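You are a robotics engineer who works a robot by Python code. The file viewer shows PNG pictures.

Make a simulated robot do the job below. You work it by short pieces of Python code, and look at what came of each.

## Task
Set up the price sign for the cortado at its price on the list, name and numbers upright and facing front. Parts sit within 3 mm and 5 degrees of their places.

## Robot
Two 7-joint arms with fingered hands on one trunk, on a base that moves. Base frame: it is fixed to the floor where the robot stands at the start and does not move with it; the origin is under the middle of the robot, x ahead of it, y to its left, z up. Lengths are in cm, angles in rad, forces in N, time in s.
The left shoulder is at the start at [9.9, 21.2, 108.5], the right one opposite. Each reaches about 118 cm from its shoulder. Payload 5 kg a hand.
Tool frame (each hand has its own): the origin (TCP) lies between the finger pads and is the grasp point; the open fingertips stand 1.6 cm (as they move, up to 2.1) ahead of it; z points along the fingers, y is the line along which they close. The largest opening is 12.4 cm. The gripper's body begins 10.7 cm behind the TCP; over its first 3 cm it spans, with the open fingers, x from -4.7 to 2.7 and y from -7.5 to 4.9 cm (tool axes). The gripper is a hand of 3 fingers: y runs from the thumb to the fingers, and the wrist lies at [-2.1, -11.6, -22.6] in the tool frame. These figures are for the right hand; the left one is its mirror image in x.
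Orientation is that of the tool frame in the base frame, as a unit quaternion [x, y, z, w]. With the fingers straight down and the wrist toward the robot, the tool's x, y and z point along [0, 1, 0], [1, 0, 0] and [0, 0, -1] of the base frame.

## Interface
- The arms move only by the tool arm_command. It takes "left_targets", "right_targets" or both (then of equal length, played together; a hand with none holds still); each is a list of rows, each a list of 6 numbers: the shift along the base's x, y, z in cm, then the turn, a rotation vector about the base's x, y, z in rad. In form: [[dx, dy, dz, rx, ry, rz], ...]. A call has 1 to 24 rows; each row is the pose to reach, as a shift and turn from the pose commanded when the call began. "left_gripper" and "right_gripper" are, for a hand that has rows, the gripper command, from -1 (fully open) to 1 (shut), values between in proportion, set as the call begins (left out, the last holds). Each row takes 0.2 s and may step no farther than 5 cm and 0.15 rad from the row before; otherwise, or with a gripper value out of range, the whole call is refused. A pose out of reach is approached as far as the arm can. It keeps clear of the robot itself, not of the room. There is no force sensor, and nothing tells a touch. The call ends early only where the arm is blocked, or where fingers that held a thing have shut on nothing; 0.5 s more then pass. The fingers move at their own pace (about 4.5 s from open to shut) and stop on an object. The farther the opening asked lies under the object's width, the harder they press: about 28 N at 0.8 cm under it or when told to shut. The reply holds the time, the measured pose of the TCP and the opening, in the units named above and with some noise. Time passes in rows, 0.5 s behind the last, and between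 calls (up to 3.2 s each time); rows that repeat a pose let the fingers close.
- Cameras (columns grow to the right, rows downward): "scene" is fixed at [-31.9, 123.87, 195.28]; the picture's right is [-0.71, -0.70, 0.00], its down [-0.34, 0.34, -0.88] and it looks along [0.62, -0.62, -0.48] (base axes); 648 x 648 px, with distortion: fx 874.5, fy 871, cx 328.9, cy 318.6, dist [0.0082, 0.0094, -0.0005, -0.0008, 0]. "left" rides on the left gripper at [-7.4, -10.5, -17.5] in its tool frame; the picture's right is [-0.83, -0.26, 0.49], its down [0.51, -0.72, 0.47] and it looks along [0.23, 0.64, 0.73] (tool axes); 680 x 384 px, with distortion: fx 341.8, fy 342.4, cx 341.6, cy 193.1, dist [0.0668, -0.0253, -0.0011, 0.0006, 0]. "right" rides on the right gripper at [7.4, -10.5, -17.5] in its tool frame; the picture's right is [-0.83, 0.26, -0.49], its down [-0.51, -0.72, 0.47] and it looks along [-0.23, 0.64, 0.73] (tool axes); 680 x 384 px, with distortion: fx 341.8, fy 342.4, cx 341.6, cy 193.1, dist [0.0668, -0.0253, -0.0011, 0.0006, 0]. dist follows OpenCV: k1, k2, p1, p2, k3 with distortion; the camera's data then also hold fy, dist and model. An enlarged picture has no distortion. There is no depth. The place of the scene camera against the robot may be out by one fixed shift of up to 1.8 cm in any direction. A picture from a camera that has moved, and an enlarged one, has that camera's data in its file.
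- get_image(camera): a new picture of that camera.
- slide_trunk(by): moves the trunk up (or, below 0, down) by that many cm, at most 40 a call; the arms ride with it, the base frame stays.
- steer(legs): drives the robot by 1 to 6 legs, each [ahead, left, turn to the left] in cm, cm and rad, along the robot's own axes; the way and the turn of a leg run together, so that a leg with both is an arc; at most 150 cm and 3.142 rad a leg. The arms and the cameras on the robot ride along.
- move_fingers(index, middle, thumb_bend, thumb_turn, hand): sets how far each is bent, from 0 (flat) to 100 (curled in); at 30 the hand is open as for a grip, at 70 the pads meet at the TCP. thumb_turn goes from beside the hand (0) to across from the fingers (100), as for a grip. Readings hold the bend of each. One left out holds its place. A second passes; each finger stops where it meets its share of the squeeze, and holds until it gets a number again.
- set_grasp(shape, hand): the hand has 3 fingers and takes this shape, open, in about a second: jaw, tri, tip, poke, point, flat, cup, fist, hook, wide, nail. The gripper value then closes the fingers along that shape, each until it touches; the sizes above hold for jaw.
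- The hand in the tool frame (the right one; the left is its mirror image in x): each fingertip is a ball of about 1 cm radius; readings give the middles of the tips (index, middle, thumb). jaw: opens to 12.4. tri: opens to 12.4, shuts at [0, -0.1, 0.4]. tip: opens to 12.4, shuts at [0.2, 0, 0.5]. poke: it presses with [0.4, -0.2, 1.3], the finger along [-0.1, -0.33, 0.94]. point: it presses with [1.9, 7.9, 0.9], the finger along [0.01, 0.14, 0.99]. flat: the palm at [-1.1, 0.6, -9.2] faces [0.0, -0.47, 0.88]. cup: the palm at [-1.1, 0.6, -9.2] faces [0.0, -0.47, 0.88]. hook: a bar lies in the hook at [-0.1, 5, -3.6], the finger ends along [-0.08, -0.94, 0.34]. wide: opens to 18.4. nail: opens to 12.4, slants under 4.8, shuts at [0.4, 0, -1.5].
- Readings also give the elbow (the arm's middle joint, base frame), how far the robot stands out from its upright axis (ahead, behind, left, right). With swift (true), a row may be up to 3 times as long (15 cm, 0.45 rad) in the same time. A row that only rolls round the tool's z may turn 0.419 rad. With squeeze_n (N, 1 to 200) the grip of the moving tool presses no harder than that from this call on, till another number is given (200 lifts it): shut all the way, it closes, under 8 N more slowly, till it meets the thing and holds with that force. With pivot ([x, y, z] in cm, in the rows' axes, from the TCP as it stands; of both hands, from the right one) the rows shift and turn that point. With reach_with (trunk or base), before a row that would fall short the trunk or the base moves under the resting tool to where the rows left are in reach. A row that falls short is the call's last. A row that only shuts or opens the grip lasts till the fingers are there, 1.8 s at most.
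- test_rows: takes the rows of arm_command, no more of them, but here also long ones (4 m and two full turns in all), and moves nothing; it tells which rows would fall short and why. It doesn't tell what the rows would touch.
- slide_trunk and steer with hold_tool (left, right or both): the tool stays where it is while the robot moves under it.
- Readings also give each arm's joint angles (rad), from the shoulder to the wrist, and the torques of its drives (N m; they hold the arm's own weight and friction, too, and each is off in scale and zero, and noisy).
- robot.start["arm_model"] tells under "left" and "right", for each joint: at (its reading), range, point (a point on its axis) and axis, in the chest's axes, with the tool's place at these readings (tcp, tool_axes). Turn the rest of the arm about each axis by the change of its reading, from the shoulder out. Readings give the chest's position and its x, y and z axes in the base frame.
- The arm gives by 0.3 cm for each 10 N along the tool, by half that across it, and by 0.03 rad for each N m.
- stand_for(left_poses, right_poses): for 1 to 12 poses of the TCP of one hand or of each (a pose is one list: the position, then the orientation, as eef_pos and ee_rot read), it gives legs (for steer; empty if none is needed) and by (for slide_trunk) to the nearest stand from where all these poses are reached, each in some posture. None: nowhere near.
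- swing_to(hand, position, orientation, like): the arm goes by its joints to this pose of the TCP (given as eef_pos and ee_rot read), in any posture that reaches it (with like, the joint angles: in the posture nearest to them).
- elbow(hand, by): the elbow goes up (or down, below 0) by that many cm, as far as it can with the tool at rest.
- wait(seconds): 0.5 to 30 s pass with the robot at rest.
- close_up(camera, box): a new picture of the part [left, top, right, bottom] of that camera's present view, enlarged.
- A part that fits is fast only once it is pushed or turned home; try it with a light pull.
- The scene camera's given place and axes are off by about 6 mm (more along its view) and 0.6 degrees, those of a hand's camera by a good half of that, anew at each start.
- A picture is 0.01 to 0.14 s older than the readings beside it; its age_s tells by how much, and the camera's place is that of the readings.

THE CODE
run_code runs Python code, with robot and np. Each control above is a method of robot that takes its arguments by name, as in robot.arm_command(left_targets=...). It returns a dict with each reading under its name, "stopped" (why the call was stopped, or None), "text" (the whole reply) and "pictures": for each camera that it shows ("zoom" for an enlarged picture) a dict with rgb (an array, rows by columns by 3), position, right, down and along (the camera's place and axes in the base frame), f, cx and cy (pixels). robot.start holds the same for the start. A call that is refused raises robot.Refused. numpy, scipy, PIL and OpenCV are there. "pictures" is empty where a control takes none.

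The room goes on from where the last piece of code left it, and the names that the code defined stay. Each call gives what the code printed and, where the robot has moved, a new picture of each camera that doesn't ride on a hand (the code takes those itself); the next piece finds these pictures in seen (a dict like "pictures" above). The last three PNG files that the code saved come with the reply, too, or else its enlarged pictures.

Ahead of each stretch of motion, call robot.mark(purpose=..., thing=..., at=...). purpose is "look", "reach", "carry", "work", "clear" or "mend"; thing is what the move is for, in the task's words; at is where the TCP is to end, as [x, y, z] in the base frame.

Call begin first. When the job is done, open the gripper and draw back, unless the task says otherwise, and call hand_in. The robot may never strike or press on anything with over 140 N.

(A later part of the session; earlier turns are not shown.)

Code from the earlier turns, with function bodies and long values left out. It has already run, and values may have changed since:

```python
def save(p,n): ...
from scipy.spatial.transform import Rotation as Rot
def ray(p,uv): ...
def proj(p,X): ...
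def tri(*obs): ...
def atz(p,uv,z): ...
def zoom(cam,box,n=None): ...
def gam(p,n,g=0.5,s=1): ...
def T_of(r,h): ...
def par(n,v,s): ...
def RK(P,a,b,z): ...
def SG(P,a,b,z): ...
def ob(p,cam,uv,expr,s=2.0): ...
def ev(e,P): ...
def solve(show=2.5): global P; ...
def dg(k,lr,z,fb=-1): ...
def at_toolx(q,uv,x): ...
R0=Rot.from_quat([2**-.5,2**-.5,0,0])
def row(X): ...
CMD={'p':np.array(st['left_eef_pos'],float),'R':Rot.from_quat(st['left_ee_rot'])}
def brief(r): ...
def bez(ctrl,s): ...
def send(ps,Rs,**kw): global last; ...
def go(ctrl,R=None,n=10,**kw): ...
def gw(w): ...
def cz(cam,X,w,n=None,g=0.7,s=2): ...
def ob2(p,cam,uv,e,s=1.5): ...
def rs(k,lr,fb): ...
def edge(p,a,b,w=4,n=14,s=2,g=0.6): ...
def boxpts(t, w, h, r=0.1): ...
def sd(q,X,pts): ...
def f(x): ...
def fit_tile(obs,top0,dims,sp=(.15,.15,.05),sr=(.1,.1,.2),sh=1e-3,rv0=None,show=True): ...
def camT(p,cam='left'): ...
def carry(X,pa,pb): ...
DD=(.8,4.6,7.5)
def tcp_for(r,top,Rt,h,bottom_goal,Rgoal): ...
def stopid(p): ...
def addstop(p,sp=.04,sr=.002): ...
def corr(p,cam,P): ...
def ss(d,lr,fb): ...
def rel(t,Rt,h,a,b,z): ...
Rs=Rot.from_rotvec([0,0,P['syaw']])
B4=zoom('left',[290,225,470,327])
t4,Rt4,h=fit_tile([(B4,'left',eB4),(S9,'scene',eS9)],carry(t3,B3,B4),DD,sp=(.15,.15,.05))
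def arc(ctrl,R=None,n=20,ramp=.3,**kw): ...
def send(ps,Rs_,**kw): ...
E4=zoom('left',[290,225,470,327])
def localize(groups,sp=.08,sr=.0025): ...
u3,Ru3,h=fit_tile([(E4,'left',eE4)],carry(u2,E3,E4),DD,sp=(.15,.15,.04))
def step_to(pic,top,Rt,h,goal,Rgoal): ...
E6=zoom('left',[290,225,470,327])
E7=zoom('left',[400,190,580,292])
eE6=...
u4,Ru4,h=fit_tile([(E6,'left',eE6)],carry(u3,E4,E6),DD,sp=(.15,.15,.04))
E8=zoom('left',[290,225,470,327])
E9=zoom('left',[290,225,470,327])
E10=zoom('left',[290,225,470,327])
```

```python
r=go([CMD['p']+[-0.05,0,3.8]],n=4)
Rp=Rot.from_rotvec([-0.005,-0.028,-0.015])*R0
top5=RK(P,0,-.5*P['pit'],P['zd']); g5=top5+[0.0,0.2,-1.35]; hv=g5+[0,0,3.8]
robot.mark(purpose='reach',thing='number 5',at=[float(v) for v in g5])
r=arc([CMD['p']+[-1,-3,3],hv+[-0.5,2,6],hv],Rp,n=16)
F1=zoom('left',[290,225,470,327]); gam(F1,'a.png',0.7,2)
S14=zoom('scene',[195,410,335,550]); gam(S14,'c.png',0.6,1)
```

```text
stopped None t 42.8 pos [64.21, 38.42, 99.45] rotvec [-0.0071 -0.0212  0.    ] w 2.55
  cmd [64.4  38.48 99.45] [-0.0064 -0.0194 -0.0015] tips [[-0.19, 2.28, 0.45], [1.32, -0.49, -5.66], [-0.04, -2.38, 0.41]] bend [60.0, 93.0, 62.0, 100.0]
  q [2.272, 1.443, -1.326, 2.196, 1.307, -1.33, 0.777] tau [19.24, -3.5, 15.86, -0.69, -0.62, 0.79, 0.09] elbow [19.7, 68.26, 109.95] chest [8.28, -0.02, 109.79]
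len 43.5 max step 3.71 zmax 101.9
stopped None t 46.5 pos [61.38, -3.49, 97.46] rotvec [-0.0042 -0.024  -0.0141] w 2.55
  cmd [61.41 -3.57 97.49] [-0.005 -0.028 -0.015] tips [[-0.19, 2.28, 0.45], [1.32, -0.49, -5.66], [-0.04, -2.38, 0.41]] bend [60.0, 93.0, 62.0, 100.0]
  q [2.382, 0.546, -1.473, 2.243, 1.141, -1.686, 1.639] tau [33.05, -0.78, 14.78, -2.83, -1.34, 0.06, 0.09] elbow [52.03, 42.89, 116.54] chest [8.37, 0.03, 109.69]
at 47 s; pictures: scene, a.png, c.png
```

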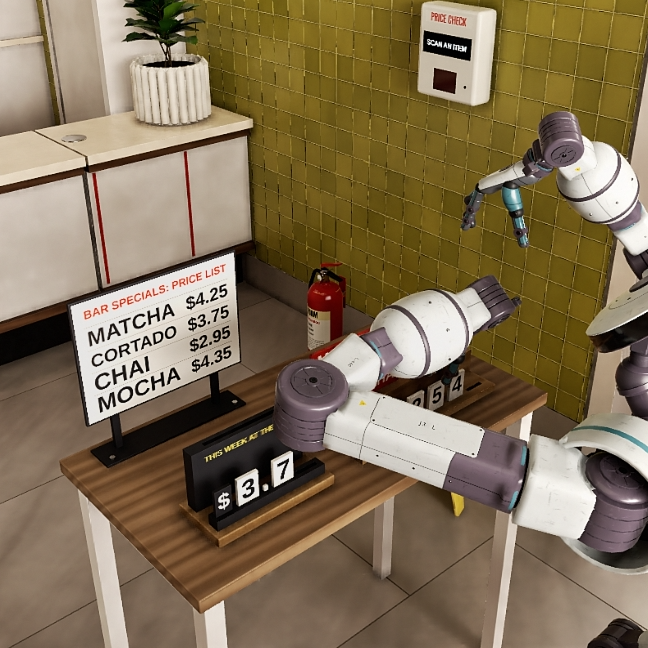

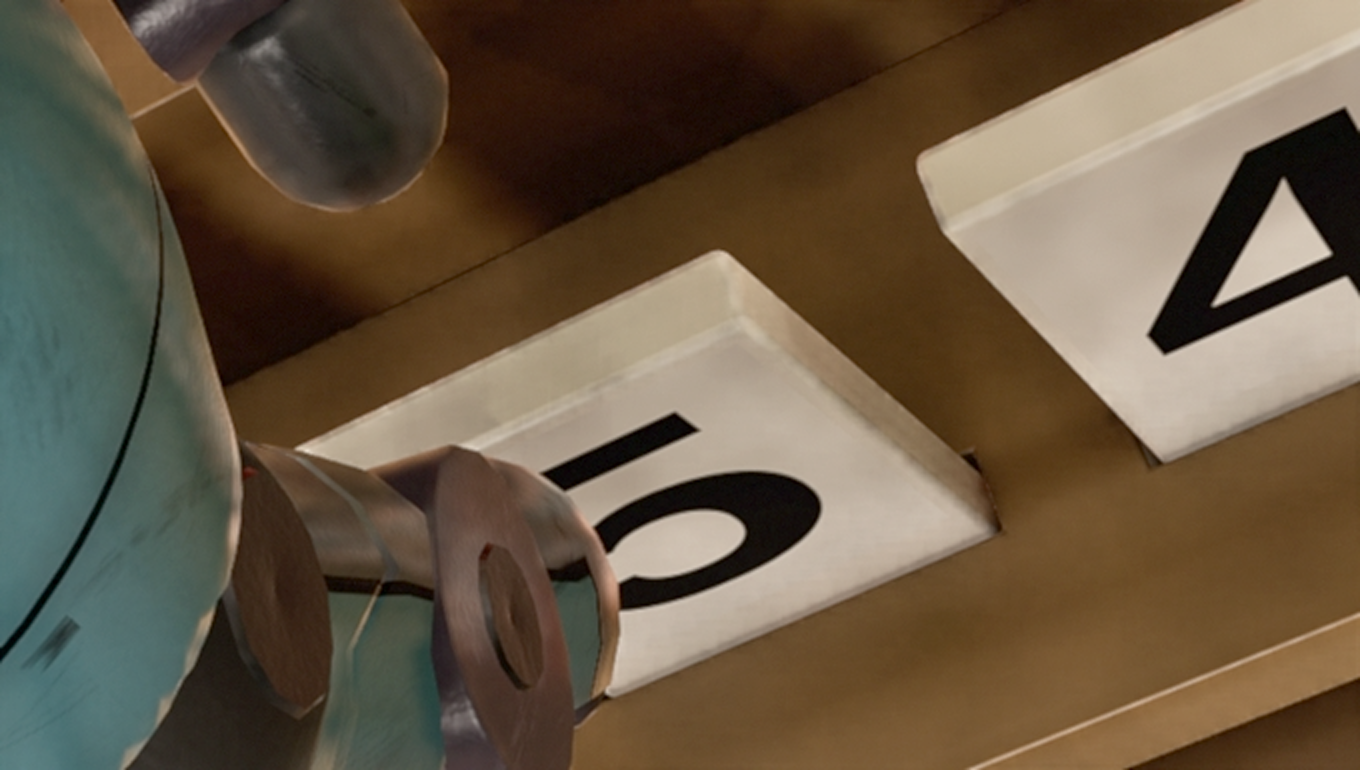

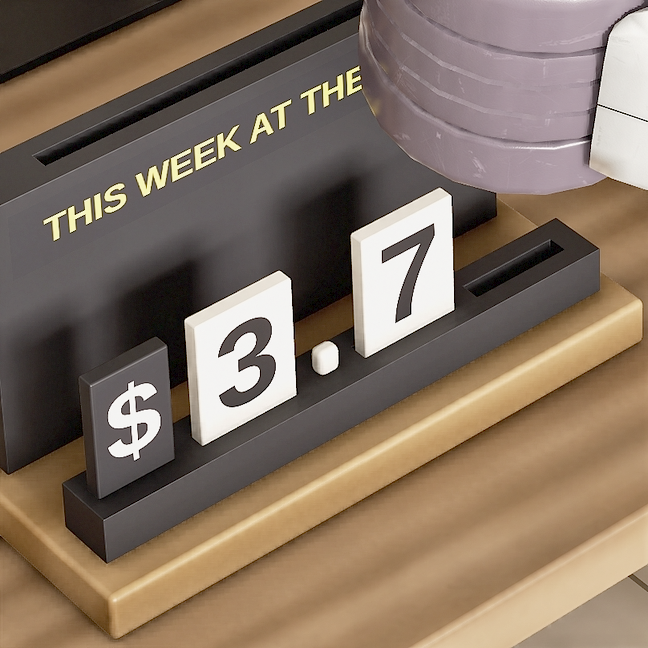

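```python
eF1=np.vstack([edge(F1,(310,442),(700,256)),edge(F1,(738,262),(955,450))])
v1,Rv1,_=fit_tile([(F1,'left',eF1)],top5,DD,sp=(.3,.3,.02),sr=(.01,.02,.03)); print(top5)
want=(carry(t4,B4,F1)+carry(u4,E6,F1))/2; dlt=v1-want; print('shift',dlt)
assert np.abs(dlt[:2]).max()<.5 and -4.3<dlt[2]<-3.3
g=CMD['p']+dlt+[0.05,0,.12]
r=go([g],n=6)
r=send([g],[CMD['R']],left_gripper=1,squeeze_n=10)
F3=zoom('left',[290,225,470,327]); gam(F3,'a.png',0.7,2)
F3b=zoom('left',[430,150,680,291]); gam(F3b,'b.png',0.7,2)
```

```text
top [61.364 -3.661 95.042] rv [-0.0002 -0.0005 -0.0736] h 7.5 sd [0.012 0.008 0.02  0.007 0.015 0.005 0.001] rms px 0.06
[61.40627918 -3.7719303  95.04167708]
shift [ 0.13836186  0.14125755 -3.9836352 ]
stopped None t 48.2 pos [61.5, -3.44, 93.53] rotvec [-0.0042 -0.024  -0.017 ] w 2.55
  cmd [61.59 -3.43 93.63] [-0.005 -0.028 -0.015] tips [[-0.19, 2.28, 0.45], [1.32, -0.49, -5.66], [-0.04, -2.38, 0.41]] bend [60.0, 93.0, 62.0, 100.0]
  q [2.335, 0.552, -1.524, 2.258, 1.066, -1.66, 1.66] tau [32.76, -1.29, 14.9, -1.52, -1.32, -0.1, 0.21] elbow [52.15, 43.38, 114.61] chest [8.27, -0.12, 109.75]
stopped None t 50.0 pos [61.5, -3.47, 93.52] rotvec [-0.0057 -0.0255 -0.017 ] w 0.01
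  cmd [61.59 -3.43 93.63] [-0.005 -0.028 -0.015] tips [[-0.3, 1.03, 0.57], [1.21, -0.56, -6.54], [-0.02, -1.31, 0.37]] bend [66.0, 97.0, 69.0, 100.0]
  q [2.335, 0.552, -1.524, 2.257, 1.065, -1.66, 1.66] tau [33.73, -1.09, 15.05, -3.07, -0.92, -0.33, 0.05] elbow [52.01, 43.03, 114.34] chest [8.26, -0.14, 109.75]
at 50 s; pictures: scene, a.png, b.png
```

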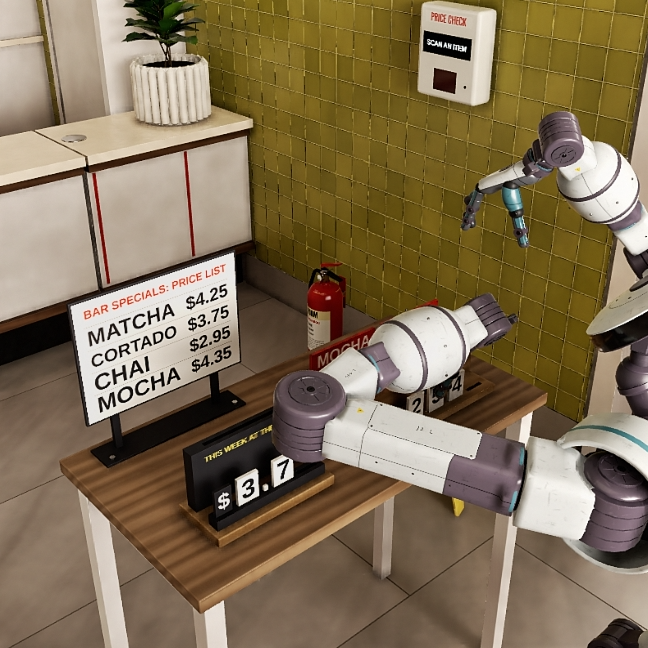

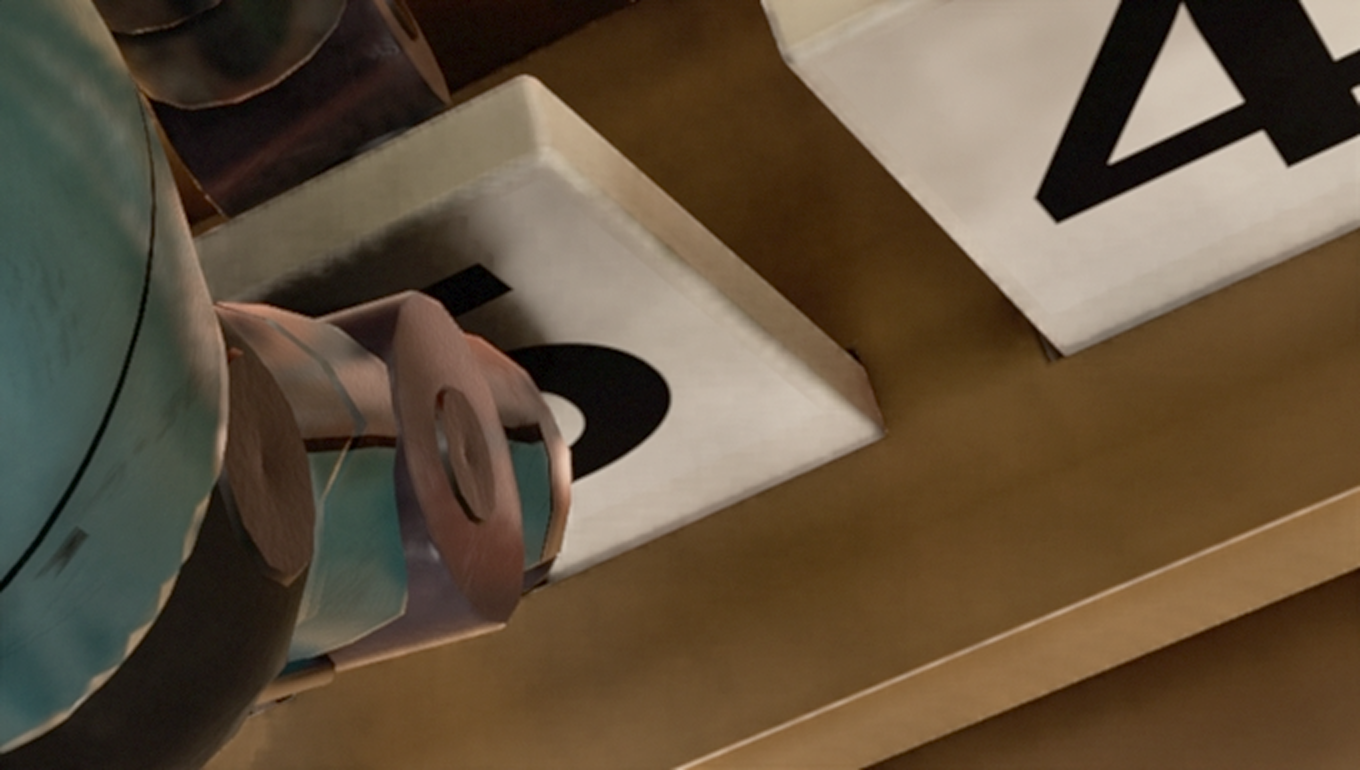

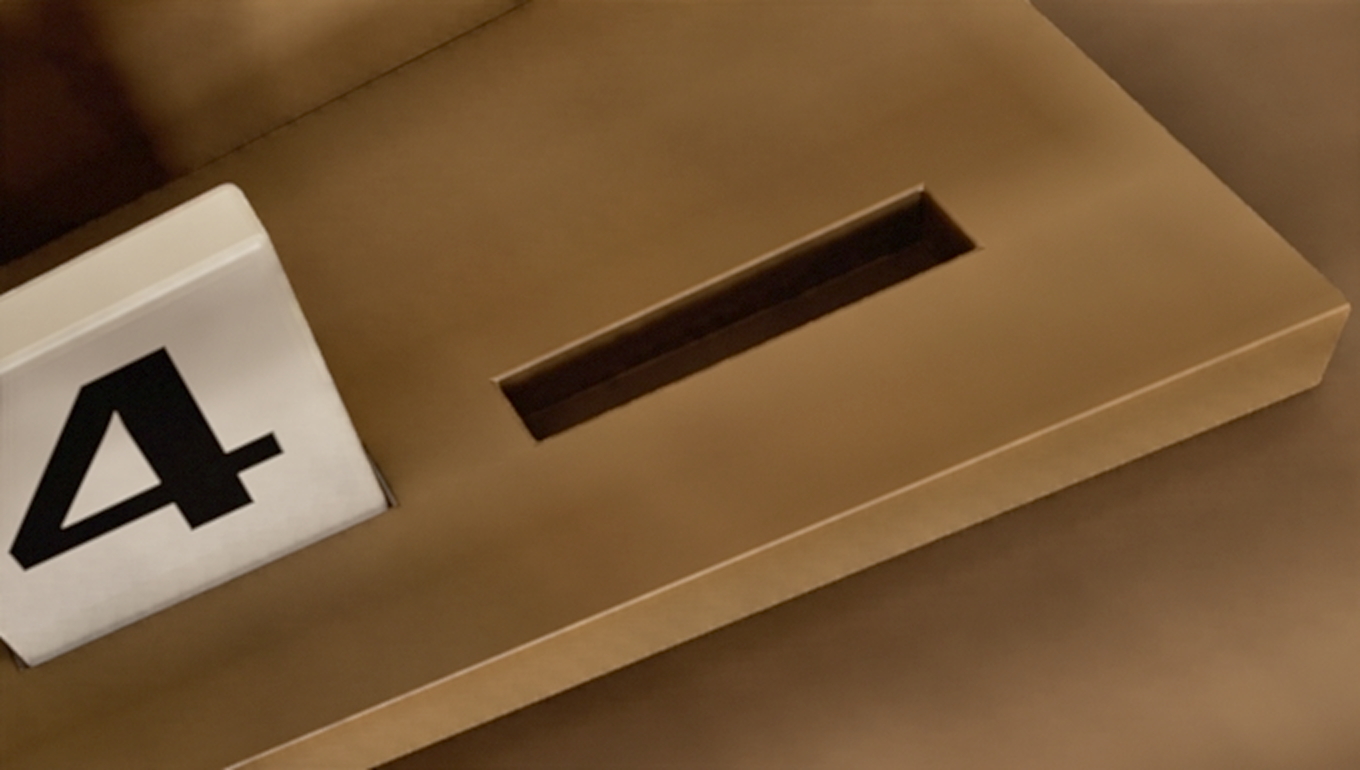

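```python
localize([(F3,[((856,346),rs(-.5,-1,1)),((888,434),rs(-.5,-1,-1)),((1051,362),rs(-1.5,1,-1))]),(F3b,[((494,380),rs(-2.5,1,1)),((923,186),rs(-2.5,-1,1)),((980,247),rs(-2.5,-1,-1)),((537,443),rs(-2.5,1,-1)),((400,504),rs(-1.5,-1,-1)),((1352,304),'R(s1,-rw,z1)')])])
eF3=np.vstack([edge(F3,(210,232),(505,81)),edge(F3,(546,86),(843,346))])
v2,Rv2,_=fit_tile([(F3,'left',eF3)],top5,DD,sp=(.3,.3,.02),sr=(.02,.04,.04))
pg,_=step_to(F3,v2,Rs,7.5,SG(P,P['ra'],P['d3'],P['zr']+1.2),Rs); print(pg)
robot.mark(purpose='carry',thing='number 5',at=[float(v) for v in pg-[0,0,3.0]])
r=go([CMD['p']+[0,0,8.8]],n=9)
F4=zoom('left',[290,225,470,327]); gam(F4,'a.png',0.7,2)
```

```text
before [ 5.4 -1.5  6.1  0.6  7.1  0.2  5.9 -1.6  6.4 -2.2  7.9 -0.8  6.4 -0.5
  5.4 -0.3  8.6  0.6]
after [-0.6 -1.   0.   0.9  0.6  0.6  0.2 -1.  -0.7 -1.2  0.6  0.   0.5  0.
 -0.2  0.1 -0.3  1.3] [ 0.0573  0.0003 -0.051   0.0008  0.0009  0.    ]
top [61.579 -3.749 95.042] rv [ 0.0002 -0.002  -0.0768] h 7.5 sd [0.016 0.009 0.02  0.013 0.028 0.01  0.001] rms px 0.09
[63.90296254 32.74402387 98.62963842]
stopped None t 52.2 pos [61.51, -3.48, 102.33] rotvec [-0.0057 -0.0255 -0.017 ] w 0.01
  cmd [ 61.59  -3.43 102.43] [-0.005 -0.028 -0.015] tips [[-0.31, 0.81, 0.62], [1.28, -0.28, -7.13], [0.09, -1.29, 0.33]] bend [67.0, 100.0, 69.0, 100.0]
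  q [2.438, 0.545, -1.419, 2.204, 1.223, -1.709, 1.595] tau [32.96, -1.32, 14.89, -4.56, -1.3, -0.03, 0.22] elbow [51.21, 43.14, 119.1] chest [8.27, -0.13, 109.74]
at 52 s; pictures: scene, a.png
```

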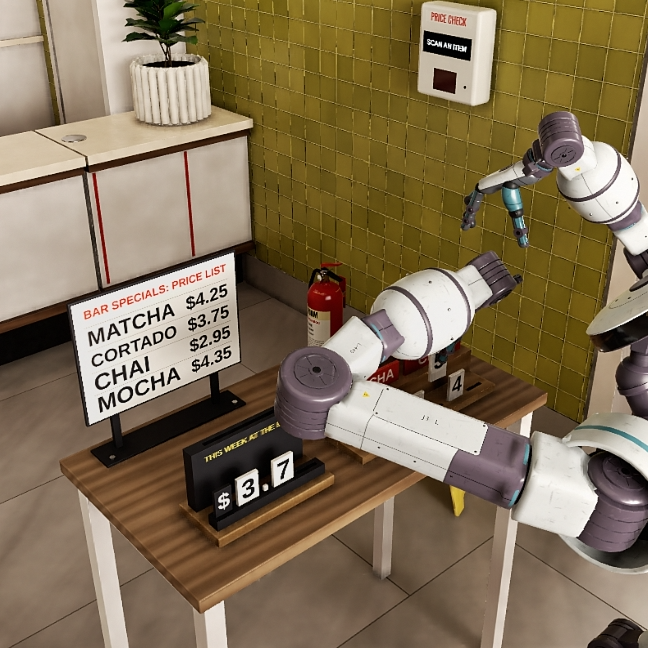

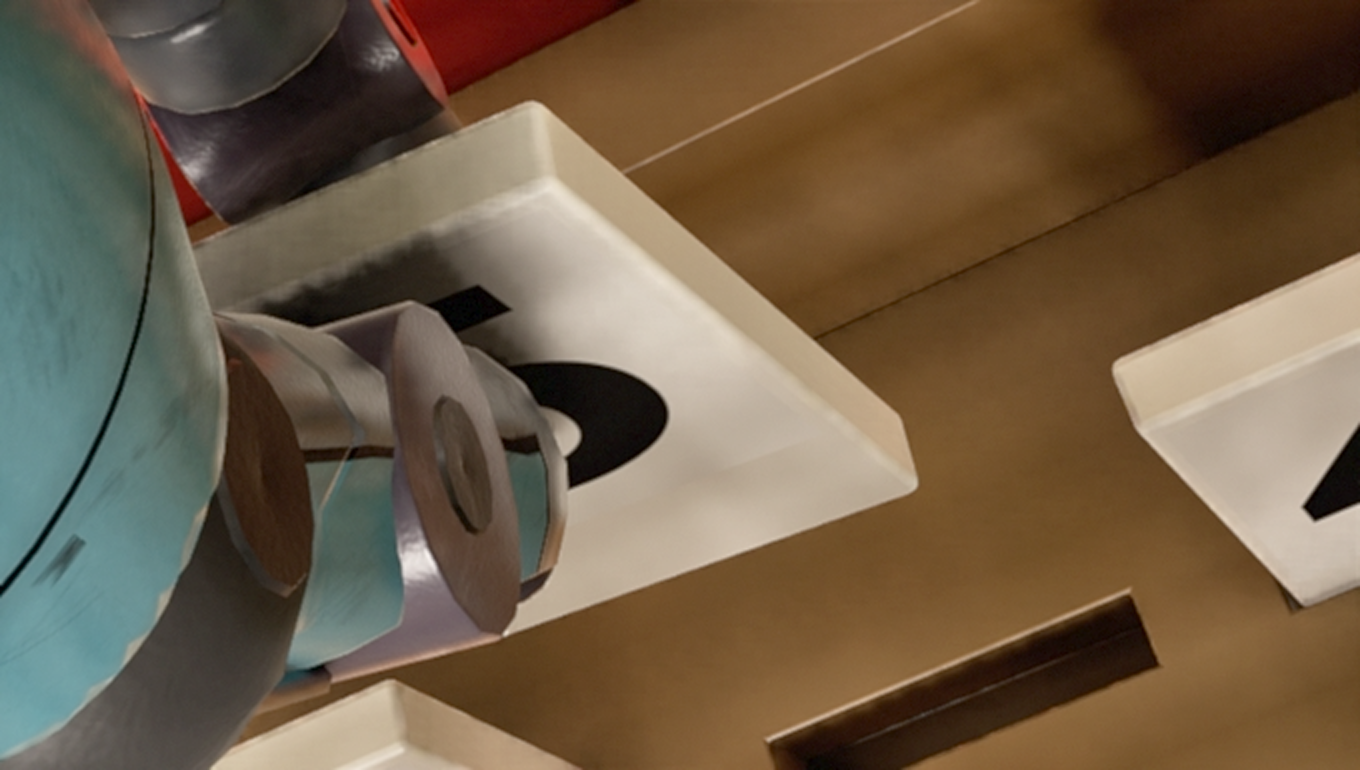

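```python
eF4=np.vstack([edge(F4,(205,240),(512,106)),edge(F4,(552,111),(886,403)),edge(F4,(903,425),(915,470),n=5),edge(F4,(900,497),(520,631))])
v3,Rv3,h=fit_tile([(F4,'left',eF4)],carry(v2,F3,F4),DD,sp=(.15,.15,.04))
pg,Rh=tcp_for(last,v3,Rv3,7.5,SG(P,P['ra'],P['d3'],P['zr']+1.3),Rot.from_rotvec([0,0,-0.03])*Rs); print(pg,(Rh*R0.inv()).as_rotvec())
r=arc([CMD['p']+[0,6,1.2],pg+[-1,-2,6],pg+[0,-0.05,.1]],Rh,n=16,ramp=.4)
F5=zoom('left',[290,225,470,327]); gam(F5,'a.png',0.5,2)
F6=robot.get_image(camera='left')['pictures']['left']; gam(F6,'b.png',0.5,2)
```

```text
top [ 61.43   -3.658 103.933] rv [-0.0092  0.0162 -0.1459] h 7.5 sd [0.027 0.012 0.039 0.001 0.002 0.002 0.001] rms px 0.11
[63.98602532 32.6212909  98.54361805] [ 0.00341592 -0.04216371  0.0263776 ]
len 37.3 max step 3.62 zmax 103.3
stopped None t 55.6 pos [63.83, 32.61, 98.62] rotvec [ 0.0071 -0.0382  0.0226] w 0.04
  cmd [63.99 32.57 98.64] [ 0.0034 -0.0422  0.0264] tips [[-0.31, 0.81, 0.62], [1.28, -0.28, -7.13], [0.0, -1.32, 0.29]] bend [67.0, 100.0, 68.0, 100.0]
  q [2.295, 1.356, -1.361, 2.276, 1.223, -1.388, 0.958] tau [20.85, -3.29, 14.76, -2.24, -0.92, 0.68, 0.16] elbow [23.18, 67.01, 110.47] chest [8.28, -0.13, 109.74]
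at 56 s; pictures: scene, a.png, b.png
```

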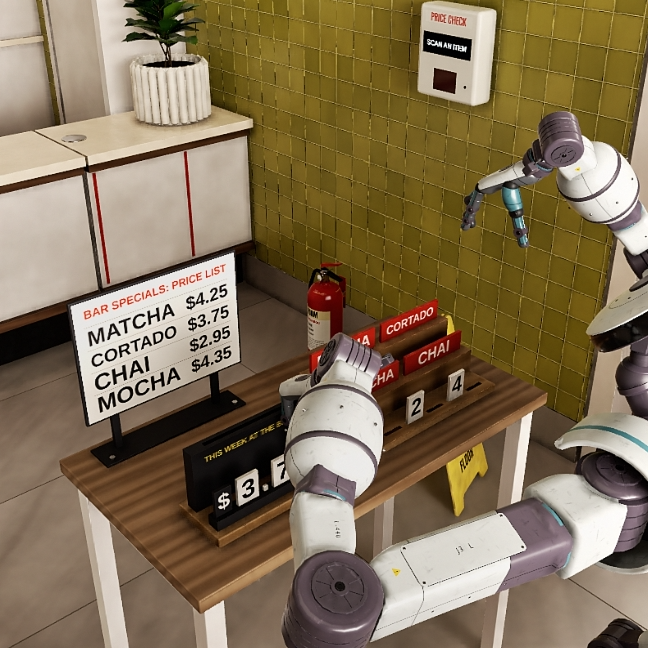

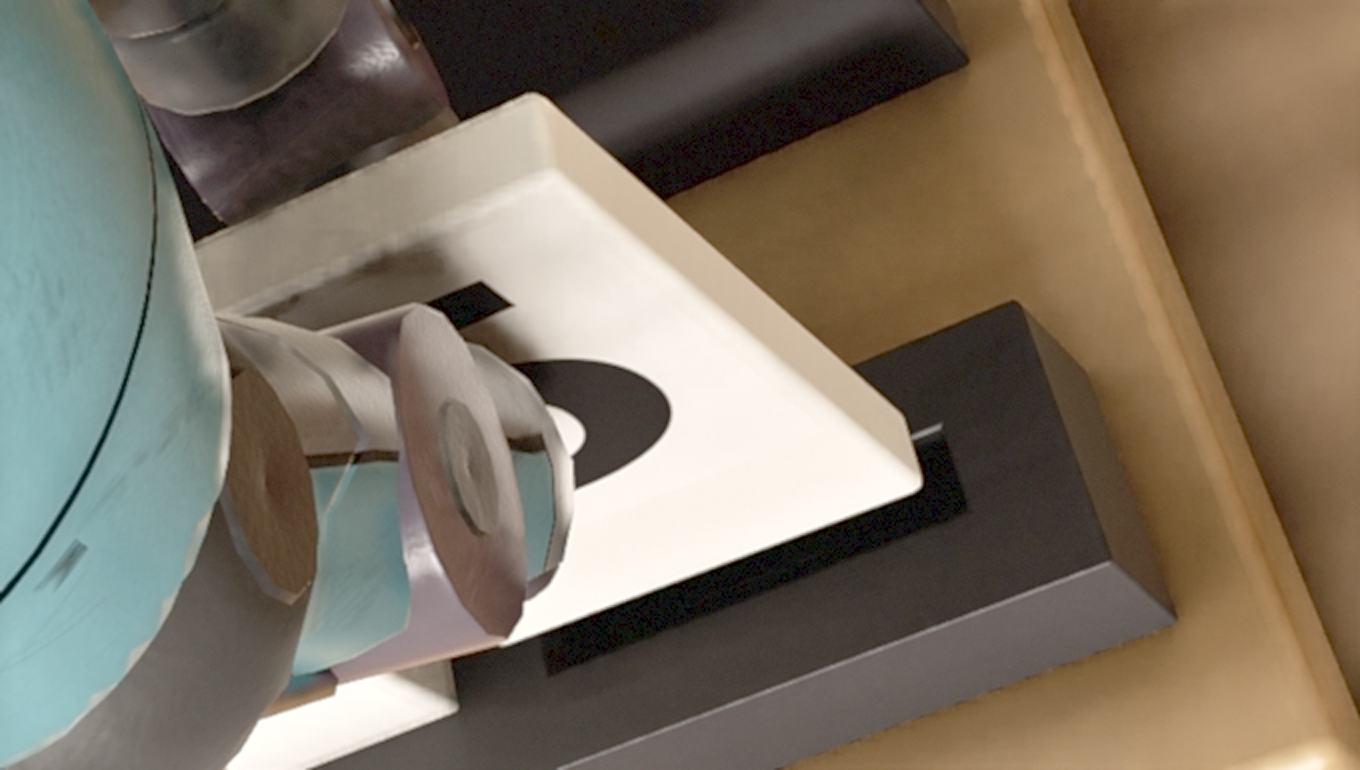

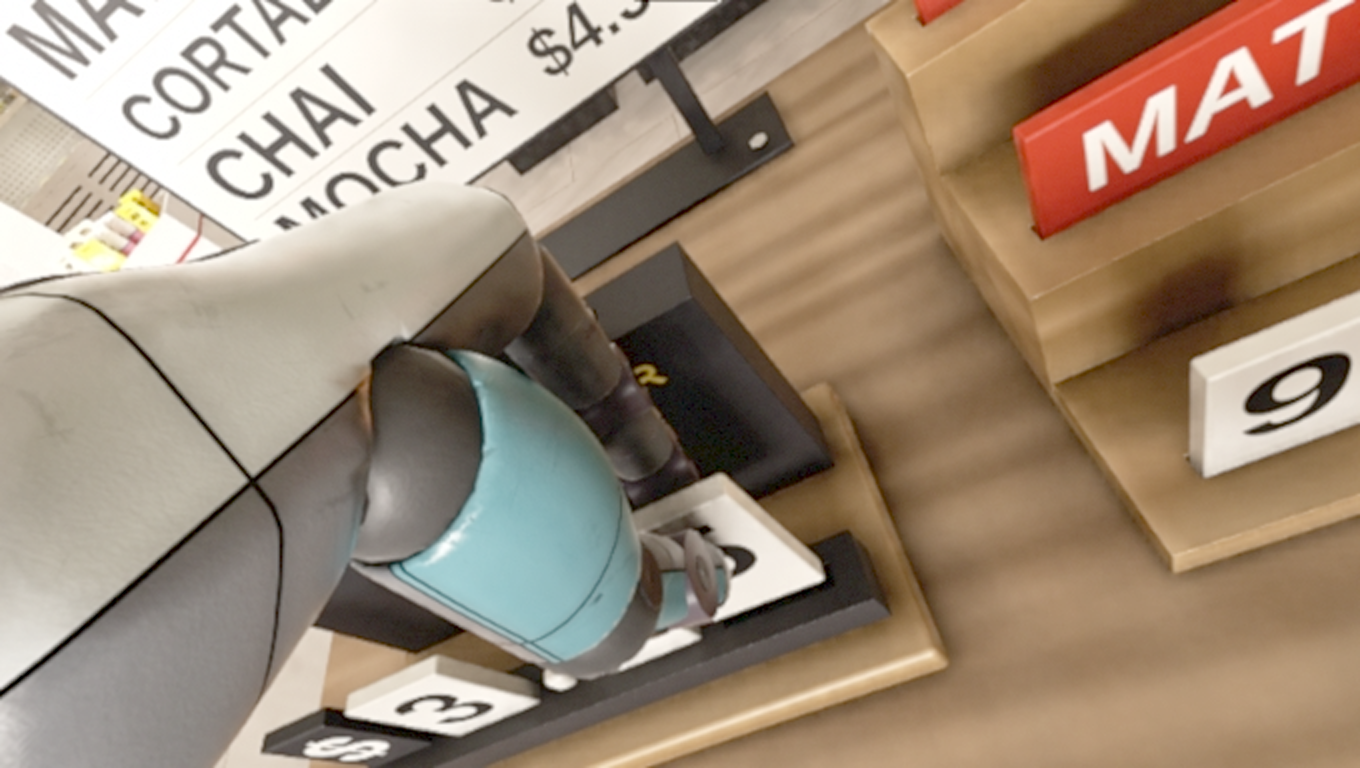

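```python
localize([(F5,[((942,425),ss('d3',-1,1)),((971,511),ss('d3',-1,-1)),((547,676),ss('d3',1,-1)),((1017,299),'S(ra+rt,-rl,zr)'),((1110,561),'S(ra-rt,-rl,zr)'),((1178,622),'S(ra-rt,-rl,zb)'),((971,63),'S(-bt,-bw,zb)'),((461,711),ss('d2',-1,-1))]),
 (F6,[((677,240),'S(bt,-bw,zs)'),((1033,299),'R(s2,rw,z2)'),((1054,384),'R(s2,rw,z1)')])])
eF5=np.vstack([edge(F5,(205,240),(512,99)),edge(F5,(555,104),(890,404)),edge(F5,(907,425),(919,470),n=5),edge(F5,(903,497),(525,638))])
v4,Rv4,h=fit_tile([(F5,'left',eF5)],carry(v3,F4,F5),DD,sp=(.15,.15,.04)); d=rel(v4,Rv4,h,P['ra'],P['d3'],P['zr'])
pg,Rh=step_to(F5,v4,Rv4,7.5,SG(P,P['ra'],P['d3'],P['zr']+0.35),Rs); print(pg-CMD['p'])
assert np.abs(d[:2]).max()<.6 and 1<d[2]<1.8
r=go([pg],Rh,n=6)
F7=zoom('left',[290,225,470,327]); gam(F7,'a.png',0.5,2)
```

```text
before [11.  -4.6 10.6 -5.1  9.4 -5.3 10.2 -4.7 12.1 -4.4 11.5 -4.1  9.  -5.3
  6.6 -5.3  3.2 -2.8  2.7 -1.8  2.6 -1.7]
after [ 0.7  0.3  0.2 -0.3  0.4 -0.5 -0.2  0.4  1.   0.3  0.8  0.3 -0.3 -0.1
 -2.1 -0.6  0.5 -0.5 -1.2  0.3 -0.8 -0.2] [ 0.1079 -0.0767 -0.0898  0.0012  0.0015  0.0008]
top [ 63.784  32.383 100.095] rv [-0.0003  0.013  -0.089 ] h 7.5 sd [0.028 0.013 0.039 0.001 0.002 0.002 0.001] rms px 0.15
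bottom rel slot [-0.197 -0.055  1.251] rot [-0.0007  0.013  -0.0166]
[ 0.12109951  0.04347543 -0.90029657]
stopped None t 57.1 pos [64.01, 32.78, 97.6] rotvec [ 0.0057 -0.0509  0.0424] w 0.04
  cmd [64.11 32.61 97.74] [ 0.0034 -0.0551  0.043 ] tips [[-0.31, 0.81, 0.62], [1.28, -0.28, -7.13], [0.0, -1.32, 0.29]] bend [67.0, 100.0, 68.0, 100.0]
  q [2.276, 1.36, -1.368, 2.288, 1.185, -1.377, 0.988] tau [20.78, -2.97, 14.39, -1.1, -1.03, 0.87, 0.11] elbow [23.31, 67.41, 110.08] chest [8.28, -0.13, 109.73]
at 57 s; pictures: scene, a.png
```

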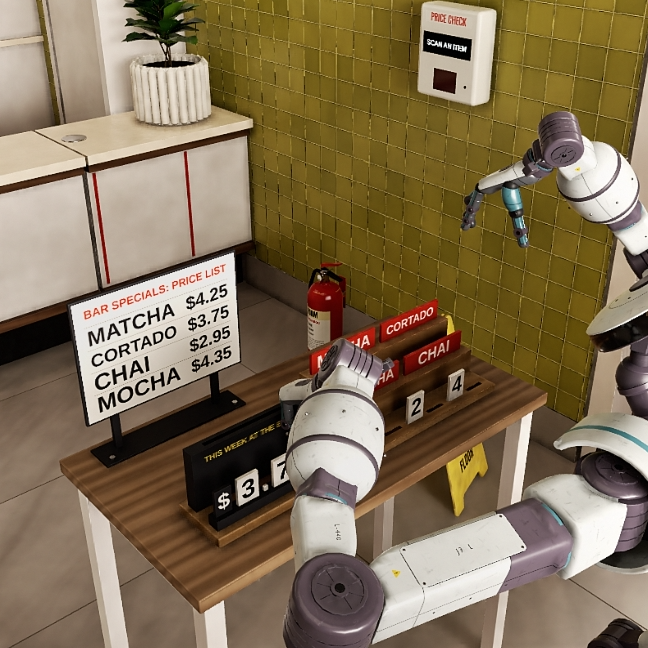

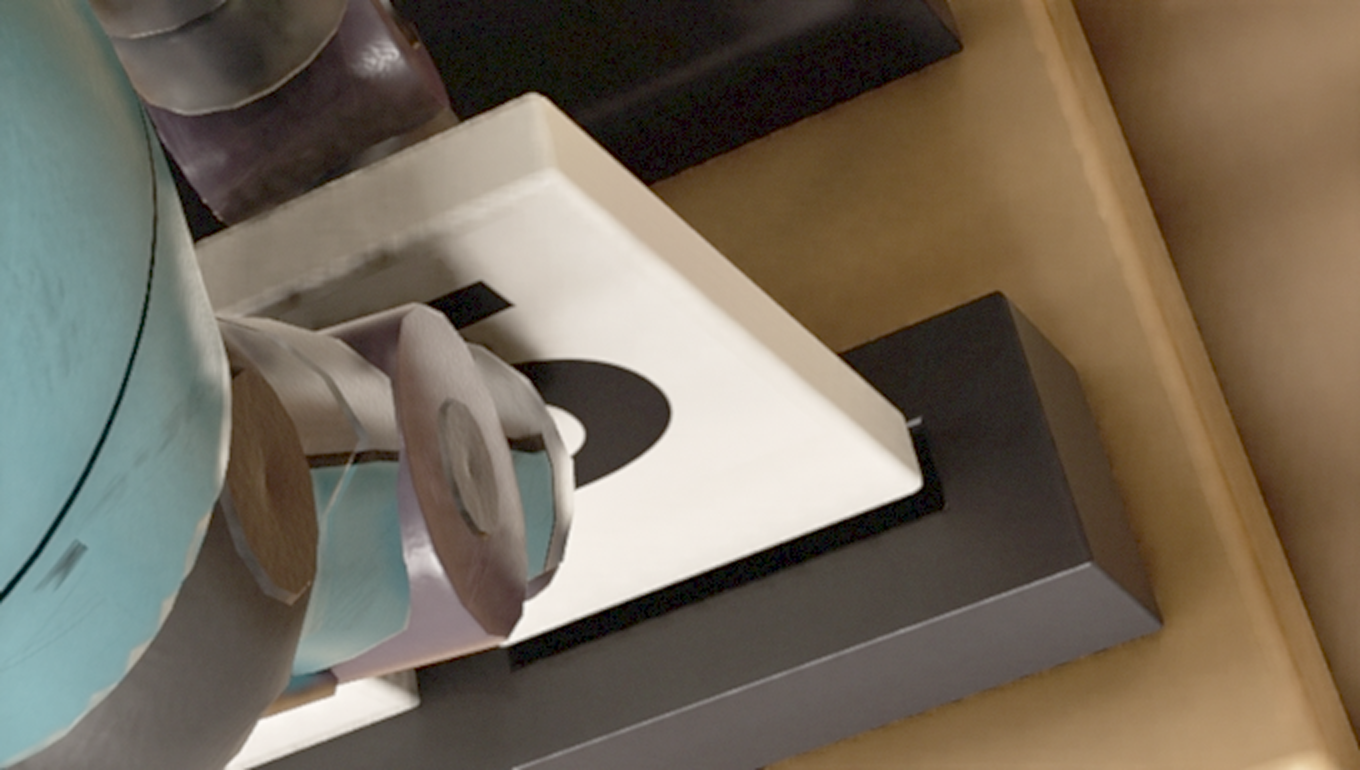

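```python
localize([(F7,[((920,419),ss('d3',-1,1)),((948,509),ss('d3',-1,-1)),((511,671),ss('d3',1,-1)),((1001,290),'S(ra+rt,-rl,zr)'),((1091,562),'S(ra-rt,-rl,zr)'),((1164,626),'S(ra-rt,-rl,zb)'),((964,47),'S(-bt,-bw,zb)')])])
eF7=np.vstack([edge(F7,(205,240),(512,99)),edge(F7,(555,104),(890,404)),edge(F7,(907,425),(919,470),n=5),edge(F7,(903,497),(525,638))])
v5,Rv5,h=fit_tile([(F7,'left',eF7)],carry(v4,F5,F7),DD,sp=(.15,.15,.04)); d=rel(v5,Rv5,h,P['ra'],P['d3'],P['zr'])
if np.abs(d[:2]).max()<.1:
    c=-0.6*Rs.apply([d[0],d[1],0])
    r=go([CMD['p']+c+[0,0,-0.1],CMD['p']+c+[0,0,-1.0]],n=6)
    F8=zoom('left',[290,225,470,327]); gam(F8,'a.png',0.5,2)
```

```text
before [-0.2  3.6 -1.2  2.4 -1.4  2.2 -1.5  3.9 -1.3  3.9 -1.2  4.8 -1.   4.6]
after [ 0.9  0.  -0.  -1.1 -0.3 -0.8 -0.6  0.1  0.1  0.1  0.2  1.  -0.4  0.9] [ 0.0031  0.0162  0.0339 -0.0014 -0.      0.0021]
top [63.926 32.383 99.143] rv [ 0.0035  0.0006 -0.0701] h 7.5 sd [0.028 0.014 0.039 0.001 0.002 0.002 0.001] rms px 0.14
bottom rel slot [ 0.036 -0.014  0.299] rot [0.0035 0.0007 0.0023]
stopped None t 58.5 pos [64.02, 32.75, 96.67] rotvec [ 0.0057 -0.0509  0.0424] w 0.04
  cmd [64.09 32.62 96.74] [ 0.0034 -0.0551  0.043 ] tips [[-0.31, 0.81, 0.62], [1.28, -0.28, -7.13], [0.0, -1.32, 0.29]] bend [67.0, 100.0, 68.0, 100.0]
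  q [2.258, 1.363, -1.374, 2.293, 1.168, -1.363, 0.993] tau [20.94, -2.79, 14.41, -3.71, -0.97, 0.89, 0.22] elbow [23.03, 67.32, 110.01] chest [8.28, -0.13, 109.73]
at 59 s; pictures: scene, a.png
```

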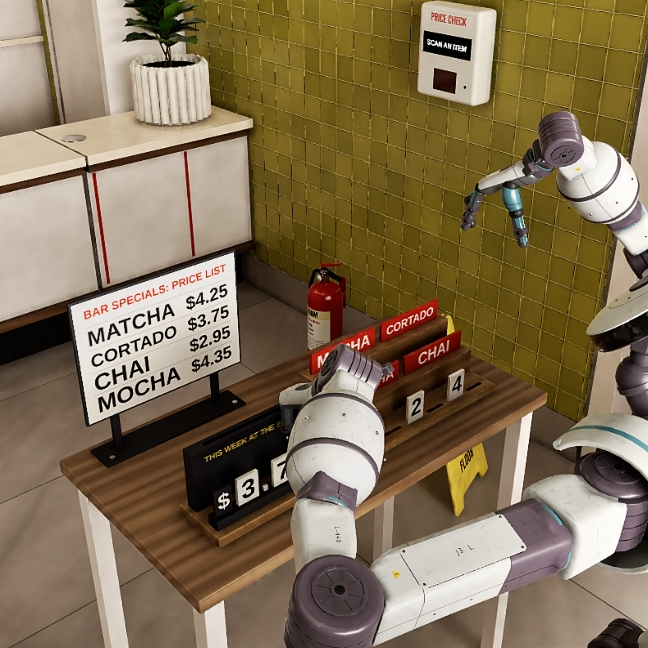

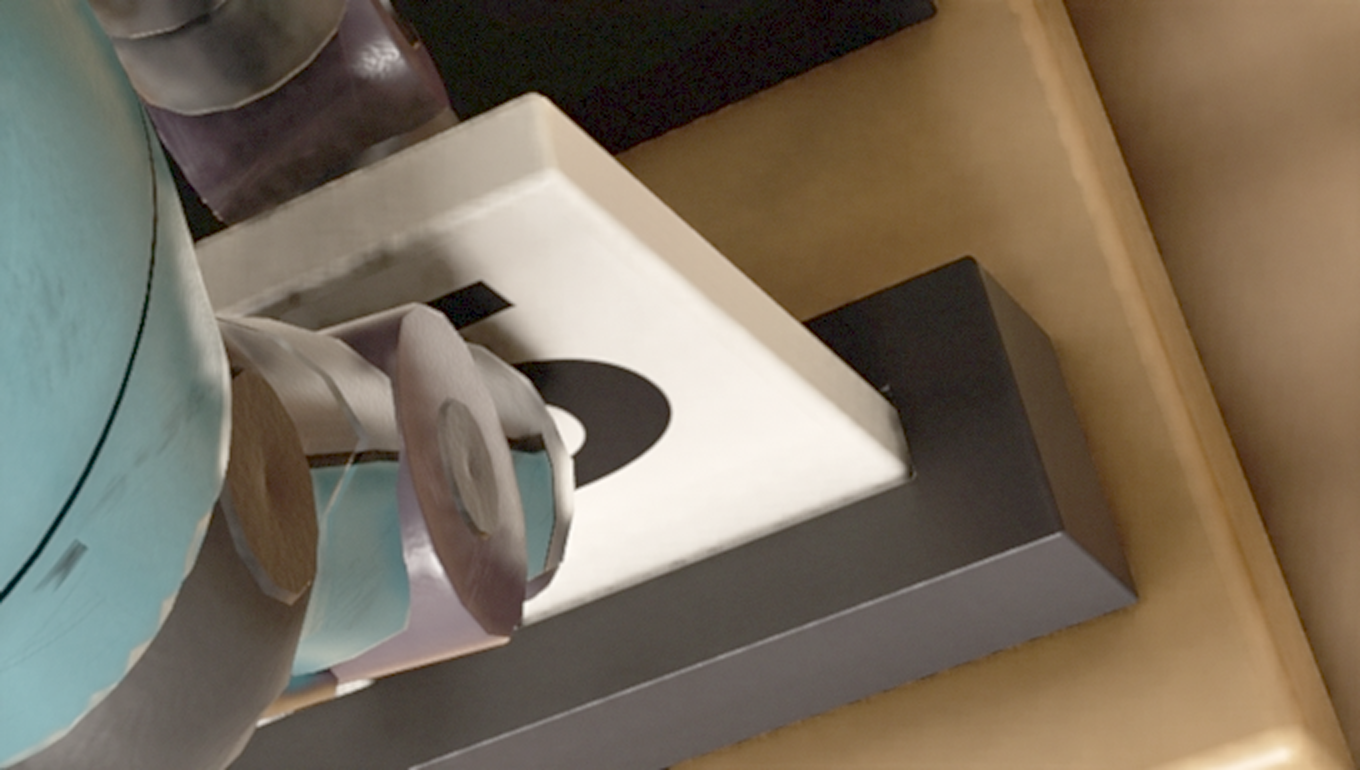

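```python
r=go([CMD['p']+[0.0,0.0,-1.14]],n=5)
robot.mark(purpose='clear',thing='number 5',at=[float(v) for v in CMD['p']+[0,-3,10.5]])
r=send([CMD['p']],[CMD['R']],left_gripper=gw(2.6))
F9=zoom('left',[290,225,470,327]); gam(F9,'a.png',0.5,1)
assert r['left_gripper_width']>2
Rn=Rot.from_rotvec([0,-0.02,P['ryaw']])*R0
r=go([CMD['p']+[-0.1,0,8],CMD['p']+[0,-3,10.5]],n=7)
topN=RK(P,P['a3'],-P['nb'],P['z3']+P['hn']); gN=topN+[-0.05,-0.1,-1.3]; print(topN)
rv=list((Rn*CMD['R'].inv()).as_rotvec())
print(robot.test_rows(left_targets=[list(x-CMD['p'])+rv for x in (gN+[0,0,6],gN,gN+[0,0,7.5],SG(P,0,0,110),SG(P,0,0,104.5))])['text'])
```

```text
stopped None t 59.9 pos [64.09, 32.69, 95.55] rotvec [ 0.0057 -0.0509  0.0424] w 0.04
  cmd [64.09 32.62 95.6 ] [ 0.0034 -0.0551  0.043 ] tips [[-0.31, 0.81, 0.62], [1.28, -0.28, -7.13], [0.0, -1.32, 0.29]] bend [67.0, 100.0, 68.0, 100.0]
  q [2.238, 1.37, -1.381, 2.3, 1.145, -1.346, 1.002] tau [22.05, -1.84, 14.52, -1.13, -1.0, 0.61, 0.25] elbow [23.01, 67.65, 110.07] chest [8.27, -0.13, 109.74]
stopped None t 61.5 pos [64.09, 32.69, 95.55] rotvec [ 0.0057 -0.0509  0.0424] w 2.66
  cmd [64.09 32.62 95.6 ] [ 0.0034 -0.0551  0.043 ] tips [[-0.19, 2.23, 0.5], [1.1, -0.51, -5.71], [-0.03, -2.36, 0.4]] bend [60.0, 93.0, 61.0, 100.0]
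  q [2.238, 1.37, -1.381, 2.3, 1.145, -1.346, 1.002] tau [21.47, -1.6, 14.77, -2.25, -0.95, 0.66, 0.18] elbow [23.01, 67.65, 110.07] chest [8.27, -0.13, 109.74]
stopped None t 63.4 pos [64.02, 29.65, 106.03] rotvec [ 0.0042 -0.0524  0.041 ] w 2.63
  cmd [ 64.09  29.62 106.1 ] [ 0.0034 -0.0551  0.043 ] tips [[-0.19, 2.23, 0.5], [1.1, -0.51, -5.71], [-0.03, -2.36, 0.4]] bend [60.0, 93.0, 62.0, 100.0]
  q [2.429, 1.255, -1.328, 2.239, 1.312, -1.522, 1.005] tau [22.27, -6.18, 13.67, -4.55, -0.7, 0.68, 0.25] elbow [27.4, 65.77, 113.31] chest [8.33, 0.06, 109.71]
[ 75.90404929 -11.64771517 104.03689732]
every row is in reach
left fingertips at the last pose, as now bent (base frame): [[73.5, 40.6, 104.0], [70.7, 42.2, 110.1], [68.8, 41.1, 104.0]]
at 63 s; pictures: scene, a.png
```

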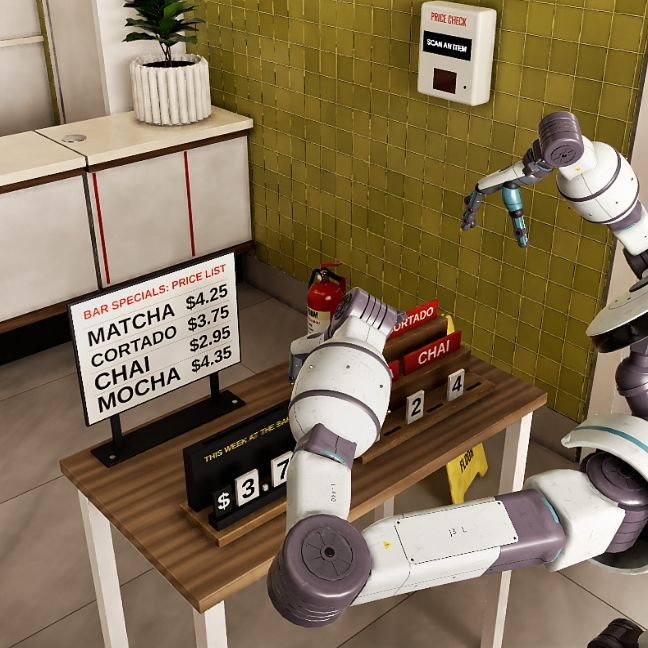

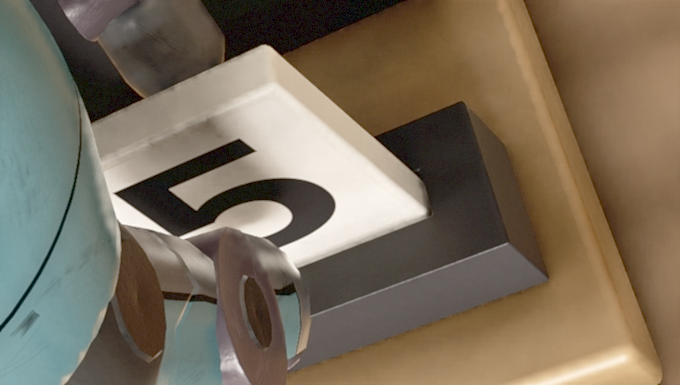

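```python
robot.mark(purpose='reach',thing='cortado name plate',at=[float(v) for v in gN])
r=robot.set_grasp(shape='jaw',hand='left'); brief(r)
hv=gN+[0,0,3.9]
r=arc([CMD['p']+[1,-5,3],hv+[-1,6,4],hv],Rn,n=17,left_gripper=gw(2.8))
N1=robot.get_image(camera='left')['pictures']['left']; gam(N1,'a.png',0.7,2)
N2=zoom('left',[290,150,560,302]); gam(N2,'b.png',0.7,2)
S15=zoom('scene',[195,410,335,550]); gam(S15,'c.png',0.6,1)
```

```text
stopped None t 64.3 pos [64.01, 29.7, 106.04] rotvec [ 0.0042 -0.0524  0.041 ] w 11.35
  cmd [ 64.09  29.62 106.1 ] [ 0.0034 -0.0551  0.043 ] tips [[-0.86, 7.0, 0.4], [1.67, 6.27, 0.54], [-0.03, -7.07, 0.27]] bend [31.0, 35.0, 34.0, 98.0]
  q [2.428, 1.257, -1.328, 2.238, 1.312, -1.52, 1.004] tau [22.52, -6.15, 14.23, -3.92, -1.05, 0.76, 0.14] elbow [27.4, 65.77, 113.31] chest [8.32, 0.06, 109.71]
len 43.6 max step 3.5 zmax 109.1
stopped None t 68.3 pos [75.87, -11.73, 106.44] rotvec [-0.0014 -0.0184 -0.0722] w 2.75
  cmd [ 75.85 -11.75 106.64] [ 0.     -0.02   -0.0717] tips [[-0.81, 2.2, 0.55], [1.61, 2.41, 0.59], [0.02, -2.51, 0.41]] bend [61.0, 61.0, 61.0, 100.0]
  q [2.454, 0.34, -1.436, 1.733, 1.194, -1.58, 1.3] tau [39.49, 1.3, 16.04, -2.49, -1.27, 0.42, 0.21] elbow [54.52, 33.84, 120.42] chest [8.33, 0.05, 109.67]
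at 68 s; pictures: scene, a.png, b.png, c.png
```

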